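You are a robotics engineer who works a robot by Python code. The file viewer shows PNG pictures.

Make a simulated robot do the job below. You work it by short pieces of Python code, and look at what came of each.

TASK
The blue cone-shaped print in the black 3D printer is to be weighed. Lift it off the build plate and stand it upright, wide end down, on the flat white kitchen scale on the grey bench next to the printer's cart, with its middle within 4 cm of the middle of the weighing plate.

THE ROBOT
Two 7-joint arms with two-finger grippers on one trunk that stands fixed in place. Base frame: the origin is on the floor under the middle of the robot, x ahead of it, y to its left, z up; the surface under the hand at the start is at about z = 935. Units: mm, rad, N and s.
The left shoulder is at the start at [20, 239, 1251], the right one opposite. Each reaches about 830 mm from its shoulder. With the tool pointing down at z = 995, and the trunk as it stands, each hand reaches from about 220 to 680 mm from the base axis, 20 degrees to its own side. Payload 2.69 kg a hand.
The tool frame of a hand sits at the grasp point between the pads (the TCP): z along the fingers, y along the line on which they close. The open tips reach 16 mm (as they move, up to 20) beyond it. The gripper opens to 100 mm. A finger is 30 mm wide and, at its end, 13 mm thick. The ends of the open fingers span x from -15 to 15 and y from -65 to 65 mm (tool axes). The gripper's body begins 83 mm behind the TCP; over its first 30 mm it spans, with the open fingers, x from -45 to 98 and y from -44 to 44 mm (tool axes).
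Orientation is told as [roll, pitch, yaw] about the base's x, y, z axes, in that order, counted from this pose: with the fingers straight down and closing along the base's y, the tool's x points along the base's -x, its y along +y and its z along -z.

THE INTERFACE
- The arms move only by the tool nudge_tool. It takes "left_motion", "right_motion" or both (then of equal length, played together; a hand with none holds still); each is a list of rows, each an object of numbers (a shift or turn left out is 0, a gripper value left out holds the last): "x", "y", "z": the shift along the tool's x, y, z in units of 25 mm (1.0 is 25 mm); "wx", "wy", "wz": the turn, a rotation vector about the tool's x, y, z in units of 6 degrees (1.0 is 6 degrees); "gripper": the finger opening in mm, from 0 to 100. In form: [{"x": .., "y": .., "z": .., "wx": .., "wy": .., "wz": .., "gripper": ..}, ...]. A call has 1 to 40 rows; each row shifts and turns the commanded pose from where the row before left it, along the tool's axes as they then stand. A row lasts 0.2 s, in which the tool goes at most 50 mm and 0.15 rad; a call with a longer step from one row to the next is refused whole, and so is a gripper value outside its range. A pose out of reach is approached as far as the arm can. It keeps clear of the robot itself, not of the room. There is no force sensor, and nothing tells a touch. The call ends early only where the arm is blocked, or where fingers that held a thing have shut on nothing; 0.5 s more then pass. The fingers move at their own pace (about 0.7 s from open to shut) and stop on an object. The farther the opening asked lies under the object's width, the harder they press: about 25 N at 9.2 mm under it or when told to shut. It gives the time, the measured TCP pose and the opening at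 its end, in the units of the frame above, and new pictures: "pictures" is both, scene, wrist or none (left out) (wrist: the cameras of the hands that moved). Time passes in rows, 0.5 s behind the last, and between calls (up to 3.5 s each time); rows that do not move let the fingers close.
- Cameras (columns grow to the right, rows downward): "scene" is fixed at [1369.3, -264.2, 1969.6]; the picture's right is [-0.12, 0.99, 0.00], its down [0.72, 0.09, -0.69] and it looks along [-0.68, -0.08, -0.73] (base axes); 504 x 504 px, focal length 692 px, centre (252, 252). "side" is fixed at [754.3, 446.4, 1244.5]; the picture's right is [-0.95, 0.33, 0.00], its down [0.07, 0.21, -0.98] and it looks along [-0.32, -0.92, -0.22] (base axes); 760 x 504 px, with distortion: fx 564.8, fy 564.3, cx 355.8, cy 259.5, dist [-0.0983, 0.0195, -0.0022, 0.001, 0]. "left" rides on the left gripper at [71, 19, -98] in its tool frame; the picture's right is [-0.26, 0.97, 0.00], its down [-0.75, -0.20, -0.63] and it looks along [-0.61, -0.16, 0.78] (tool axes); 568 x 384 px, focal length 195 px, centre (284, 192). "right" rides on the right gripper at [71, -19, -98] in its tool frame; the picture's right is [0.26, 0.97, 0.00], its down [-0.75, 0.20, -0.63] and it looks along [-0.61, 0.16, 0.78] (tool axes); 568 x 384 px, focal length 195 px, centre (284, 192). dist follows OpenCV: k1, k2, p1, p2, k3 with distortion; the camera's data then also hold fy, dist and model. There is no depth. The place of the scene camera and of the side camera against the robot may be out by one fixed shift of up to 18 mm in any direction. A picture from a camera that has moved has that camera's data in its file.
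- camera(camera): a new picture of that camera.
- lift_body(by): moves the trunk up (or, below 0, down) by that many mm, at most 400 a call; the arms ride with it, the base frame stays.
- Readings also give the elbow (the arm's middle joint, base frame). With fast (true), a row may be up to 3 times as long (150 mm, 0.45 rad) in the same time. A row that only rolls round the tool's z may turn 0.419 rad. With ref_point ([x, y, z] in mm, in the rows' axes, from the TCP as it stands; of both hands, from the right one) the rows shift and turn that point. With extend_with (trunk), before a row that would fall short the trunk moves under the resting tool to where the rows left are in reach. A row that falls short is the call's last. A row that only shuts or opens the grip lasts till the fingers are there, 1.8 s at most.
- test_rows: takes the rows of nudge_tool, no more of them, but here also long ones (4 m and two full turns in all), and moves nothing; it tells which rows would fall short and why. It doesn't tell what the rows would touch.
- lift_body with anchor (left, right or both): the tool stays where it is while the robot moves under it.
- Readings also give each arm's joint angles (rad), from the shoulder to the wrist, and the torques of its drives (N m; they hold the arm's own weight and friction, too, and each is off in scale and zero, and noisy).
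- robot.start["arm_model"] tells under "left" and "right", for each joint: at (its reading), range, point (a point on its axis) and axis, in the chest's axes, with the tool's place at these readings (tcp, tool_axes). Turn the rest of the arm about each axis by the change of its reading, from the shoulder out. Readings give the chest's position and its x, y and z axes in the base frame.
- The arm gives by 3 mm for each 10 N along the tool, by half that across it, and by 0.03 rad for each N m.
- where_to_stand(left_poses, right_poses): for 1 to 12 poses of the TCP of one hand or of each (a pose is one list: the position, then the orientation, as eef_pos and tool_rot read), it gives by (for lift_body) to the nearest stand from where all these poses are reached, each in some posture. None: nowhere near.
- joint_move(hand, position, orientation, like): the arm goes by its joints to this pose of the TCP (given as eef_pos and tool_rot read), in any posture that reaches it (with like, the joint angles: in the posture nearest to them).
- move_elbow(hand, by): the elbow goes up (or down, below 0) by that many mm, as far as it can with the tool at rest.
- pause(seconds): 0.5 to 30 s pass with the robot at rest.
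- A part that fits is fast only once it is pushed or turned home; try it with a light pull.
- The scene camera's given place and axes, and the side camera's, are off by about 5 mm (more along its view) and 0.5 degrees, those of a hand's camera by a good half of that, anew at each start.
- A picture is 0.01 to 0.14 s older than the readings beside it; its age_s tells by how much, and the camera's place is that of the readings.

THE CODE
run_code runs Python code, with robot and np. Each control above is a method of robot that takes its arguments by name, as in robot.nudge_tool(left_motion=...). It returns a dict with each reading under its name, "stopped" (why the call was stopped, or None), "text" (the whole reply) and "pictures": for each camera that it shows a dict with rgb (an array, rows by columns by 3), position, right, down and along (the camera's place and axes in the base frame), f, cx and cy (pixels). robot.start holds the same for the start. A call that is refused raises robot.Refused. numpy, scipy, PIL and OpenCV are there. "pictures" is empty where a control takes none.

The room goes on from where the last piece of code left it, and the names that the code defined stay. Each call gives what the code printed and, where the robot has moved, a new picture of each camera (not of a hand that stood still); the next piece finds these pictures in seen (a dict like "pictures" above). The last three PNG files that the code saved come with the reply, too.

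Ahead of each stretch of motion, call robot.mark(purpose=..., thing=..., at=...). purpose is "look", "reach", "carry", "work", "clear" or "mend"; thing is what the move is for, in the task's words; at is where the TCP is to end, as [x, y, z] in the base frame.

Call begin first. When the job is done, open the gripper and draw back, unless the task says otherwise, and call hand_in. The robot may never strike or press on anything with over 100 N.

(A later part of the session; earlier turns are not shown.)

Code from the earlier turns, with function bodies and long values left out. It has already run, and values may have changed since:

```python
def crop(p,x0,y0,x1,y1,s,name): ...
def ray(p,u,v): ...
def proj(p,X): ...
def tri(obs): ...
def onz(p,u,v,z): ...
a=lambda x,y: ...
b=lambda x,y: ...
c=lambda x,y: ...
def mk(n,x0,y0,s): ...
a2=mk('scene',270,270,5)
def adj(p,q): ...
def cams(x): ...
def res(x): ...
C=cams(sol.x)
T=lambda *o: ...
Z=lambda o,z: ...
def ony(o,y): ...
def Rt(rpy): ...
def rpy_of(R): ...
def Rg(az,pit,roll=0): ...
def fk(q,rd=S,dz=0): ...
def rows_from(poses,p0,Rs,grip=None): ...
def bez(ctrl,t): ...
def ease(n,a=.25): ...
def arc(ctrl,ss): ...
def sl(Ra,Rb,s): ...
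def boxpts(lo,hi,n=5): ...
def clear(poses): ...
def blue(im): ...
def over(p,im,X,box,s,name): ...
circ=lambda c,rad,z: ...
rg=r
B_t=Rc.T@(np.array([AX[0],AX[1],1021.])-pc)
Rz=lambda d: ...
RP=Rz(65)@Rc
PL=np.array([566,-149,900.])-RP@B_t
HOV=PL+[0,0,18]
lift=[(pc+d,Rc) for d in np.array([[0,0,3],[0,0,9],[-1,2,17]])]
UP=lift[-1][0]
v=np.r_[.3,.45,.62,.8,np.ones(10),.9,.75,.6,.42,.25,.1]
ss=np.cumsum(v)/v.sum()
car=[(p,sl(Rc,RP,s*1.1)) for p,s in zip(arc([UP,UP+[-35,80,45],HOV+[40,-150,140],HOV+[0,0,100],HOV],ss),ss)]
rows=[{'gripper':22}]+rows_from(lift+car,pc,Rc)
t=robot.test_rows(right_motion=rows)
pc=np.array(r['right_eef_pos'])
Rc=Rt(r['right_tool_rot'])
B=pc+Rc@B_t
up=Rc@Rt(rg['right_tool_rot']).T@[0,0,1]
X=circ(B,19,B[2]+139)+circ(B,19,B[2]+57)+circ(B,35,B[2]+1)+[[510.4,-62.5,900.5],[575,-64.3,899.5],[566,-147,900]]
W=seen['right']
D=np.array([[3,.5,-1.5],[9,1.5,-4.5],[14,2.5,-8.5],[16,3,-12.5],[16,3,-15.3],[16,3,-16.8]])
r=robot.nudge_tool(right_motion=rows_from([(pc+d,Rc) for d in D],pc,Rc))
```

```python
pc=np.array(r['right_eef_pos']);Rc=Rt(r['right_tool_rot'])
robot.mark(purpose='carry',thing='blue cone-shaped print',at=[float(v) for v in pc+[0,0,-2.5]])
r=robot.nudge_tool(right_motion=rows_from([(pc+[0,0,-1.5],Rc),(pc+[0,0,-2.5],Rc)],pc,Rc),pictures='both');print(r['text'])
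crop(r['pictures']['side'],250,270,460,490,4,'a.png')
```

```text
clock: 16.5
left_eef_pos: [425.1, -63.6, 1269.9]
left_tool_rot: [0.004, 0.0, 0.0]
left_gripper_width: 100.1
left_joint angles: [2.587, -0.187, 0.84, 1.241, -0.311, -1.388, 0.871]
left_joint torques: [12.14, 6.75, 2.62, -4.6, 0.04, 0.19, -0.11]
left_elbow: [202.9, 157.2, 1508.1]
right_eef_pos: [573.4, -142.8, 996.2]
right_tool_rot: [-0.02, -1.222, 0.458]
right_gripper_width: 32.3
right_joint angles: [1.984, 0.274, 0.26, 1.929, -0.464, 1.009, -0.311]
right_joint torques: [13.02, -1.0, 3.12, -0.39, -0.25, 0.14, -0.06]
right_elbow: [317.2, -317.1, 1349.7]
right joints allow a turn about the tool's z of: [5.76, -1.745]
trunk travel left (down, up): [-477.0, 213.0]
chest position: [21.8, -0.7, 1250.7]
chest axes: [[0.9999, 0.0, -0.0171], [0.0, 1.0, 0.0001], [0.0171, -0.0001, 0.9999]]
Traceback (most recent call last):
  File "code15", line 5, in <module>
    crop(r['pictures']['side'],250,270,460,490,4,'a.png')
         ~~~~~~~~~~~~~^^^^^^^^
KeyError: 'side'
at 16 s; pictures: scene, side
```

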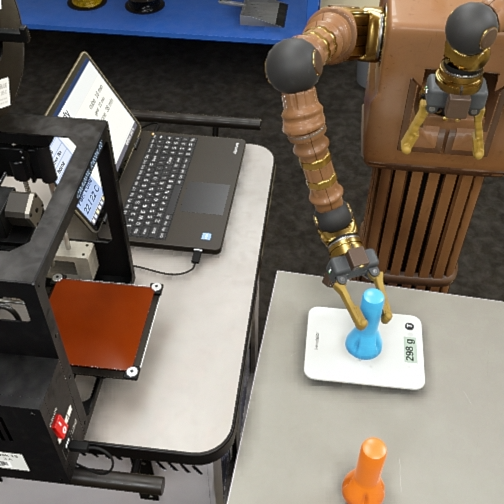

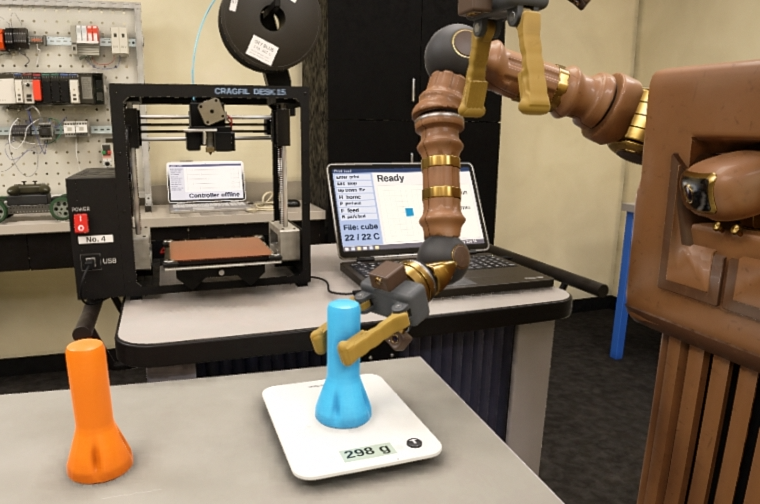

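```python
pc=np.array(r['right_eef_pos']);Rc=Rt(r['right_tool_rot'])
END=pc-110*Rc[:,2]
rows=[{'gripper':45},{'gripper':80}]+rows_from([(pc+(END-pc)*s,Rc) for s in ease(8,.35)],pc,Rc)
t=robot.test_rows(right_motion=rows);print(t['text'],clear([(END,Rc)]))
if 'every row' in t['text']:
    robot.mark(purpose='clear',thing='blue cone-shaped print',at=[float(v) for v in END])
    r=robot.nudge_tool(right_motion=rows);print(r['text'])
```

```text
every row is in reach {'nearpost': 321, 'farpost': 459, 'top': 361, 'plate': 274, 'extr': 425, 'cart': 68, 'laptop': 280, 'left': 141, 'orange': 284, 'scale': 110}
clock: 19.3
left_eef_pos: [425.4, -63.6, 1269.8]
left_tool_rot: [0.004, 0.0, 0.0]
left_gripper_width: 100.1
left_joint angles: [2.587, -0.187, 0.84, 1.241, -0.311, -1.389, 0.871]
left_joint torques: [12.25, 6.44, 3.04, -4.53, 0.09, 0.24, -0.11]
left_elbow: [202.9, 157.2, 1508.1]
right_eef_pos: [479.1, -187.6, 1031.3]
right_tool_rot: [-0.015, -1.218, 0.454]
right_gripper_width: 79.9
right_joint angles: [2.159, 0.431, 0.119, 2.316, -0.562, 1.178, -0.415]
right_joint torques: [12.64, -1.37, 3.09, 0.85, -0.37, 0.93, -0.05]
right_elbow: [280.4, -371.2, 1387.8]
right joints allow a turn about the tool's z of: [5.411, -1.92]
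trunk travel left (down, up): [-477.0, 213.0]
chest position: [22.0, -0.7, 1250.5]
chest axes: [[0.9999, 0.0, -0.0173], [0.0, 1.0, 0.0], [0.0173, 0.0, 0.9999]]
at 19 s; pictures: scene, right, side
```

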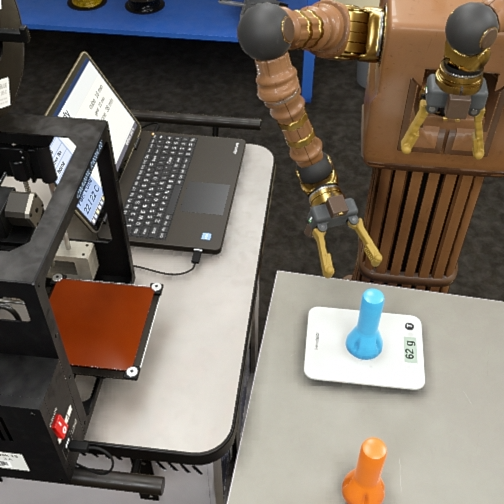

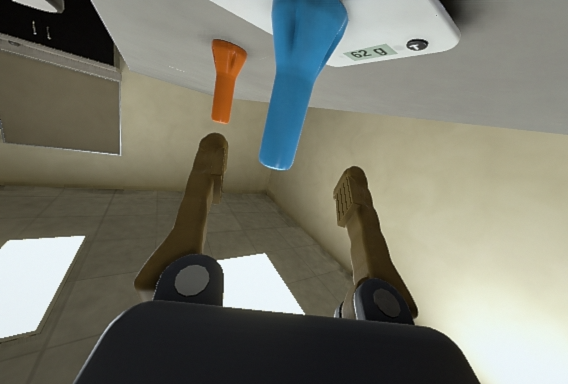

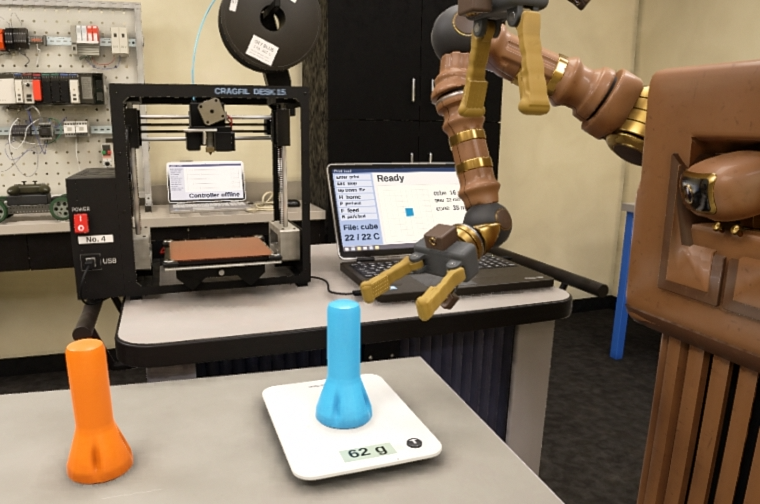

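```python
top,e=T(('scene',373,296),('side',344,304));print(top,e,'off middle',np.linalg.norm(top[:2]-[566.4,-147]))
X=circ([566.4,-147],35,901)
over(C['scene'],seen['scene']['rgb'],X,(290,270,450,400),5,'b.png')
over(C['side'],seen['side']['rgb'],X,(250,280,460,490),4,'c.png')
```

```text
[ 565.  -148.7 1040.8] [0.1, 0.1] off middle 2.2022715545545006
at 19 s; pictures: b.png, c.png
```

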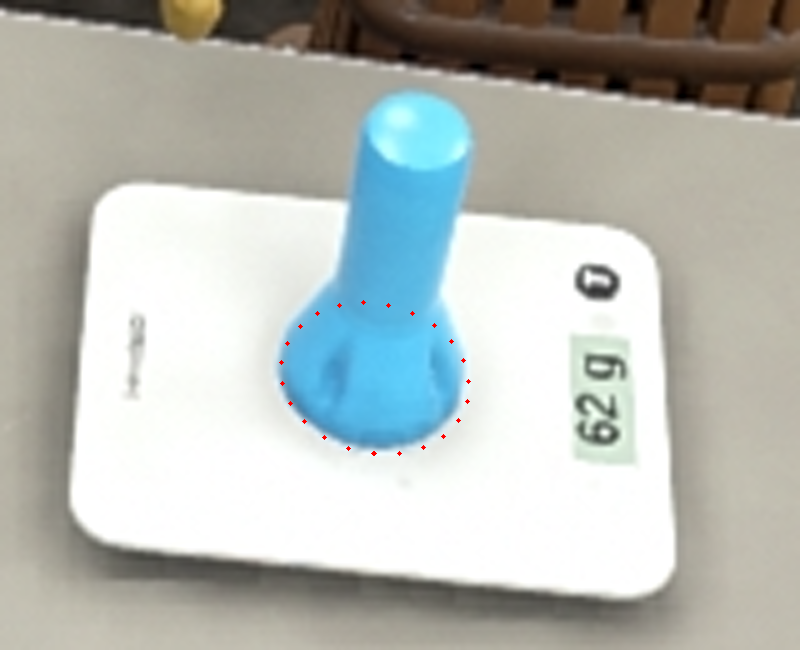

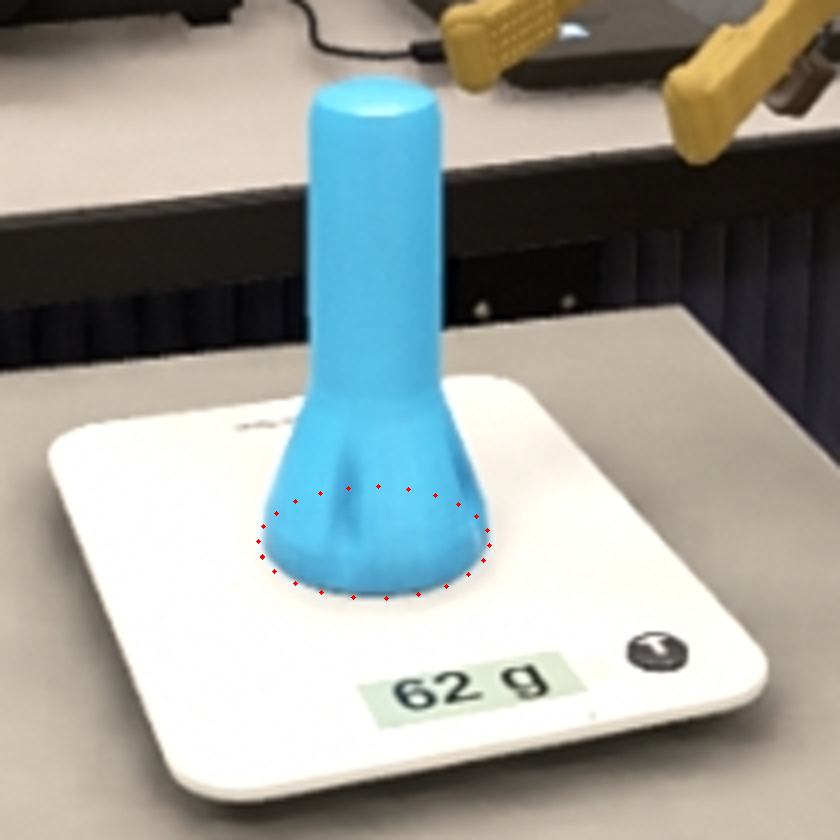

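Request:
hand_in()

```text
Handed in.
```

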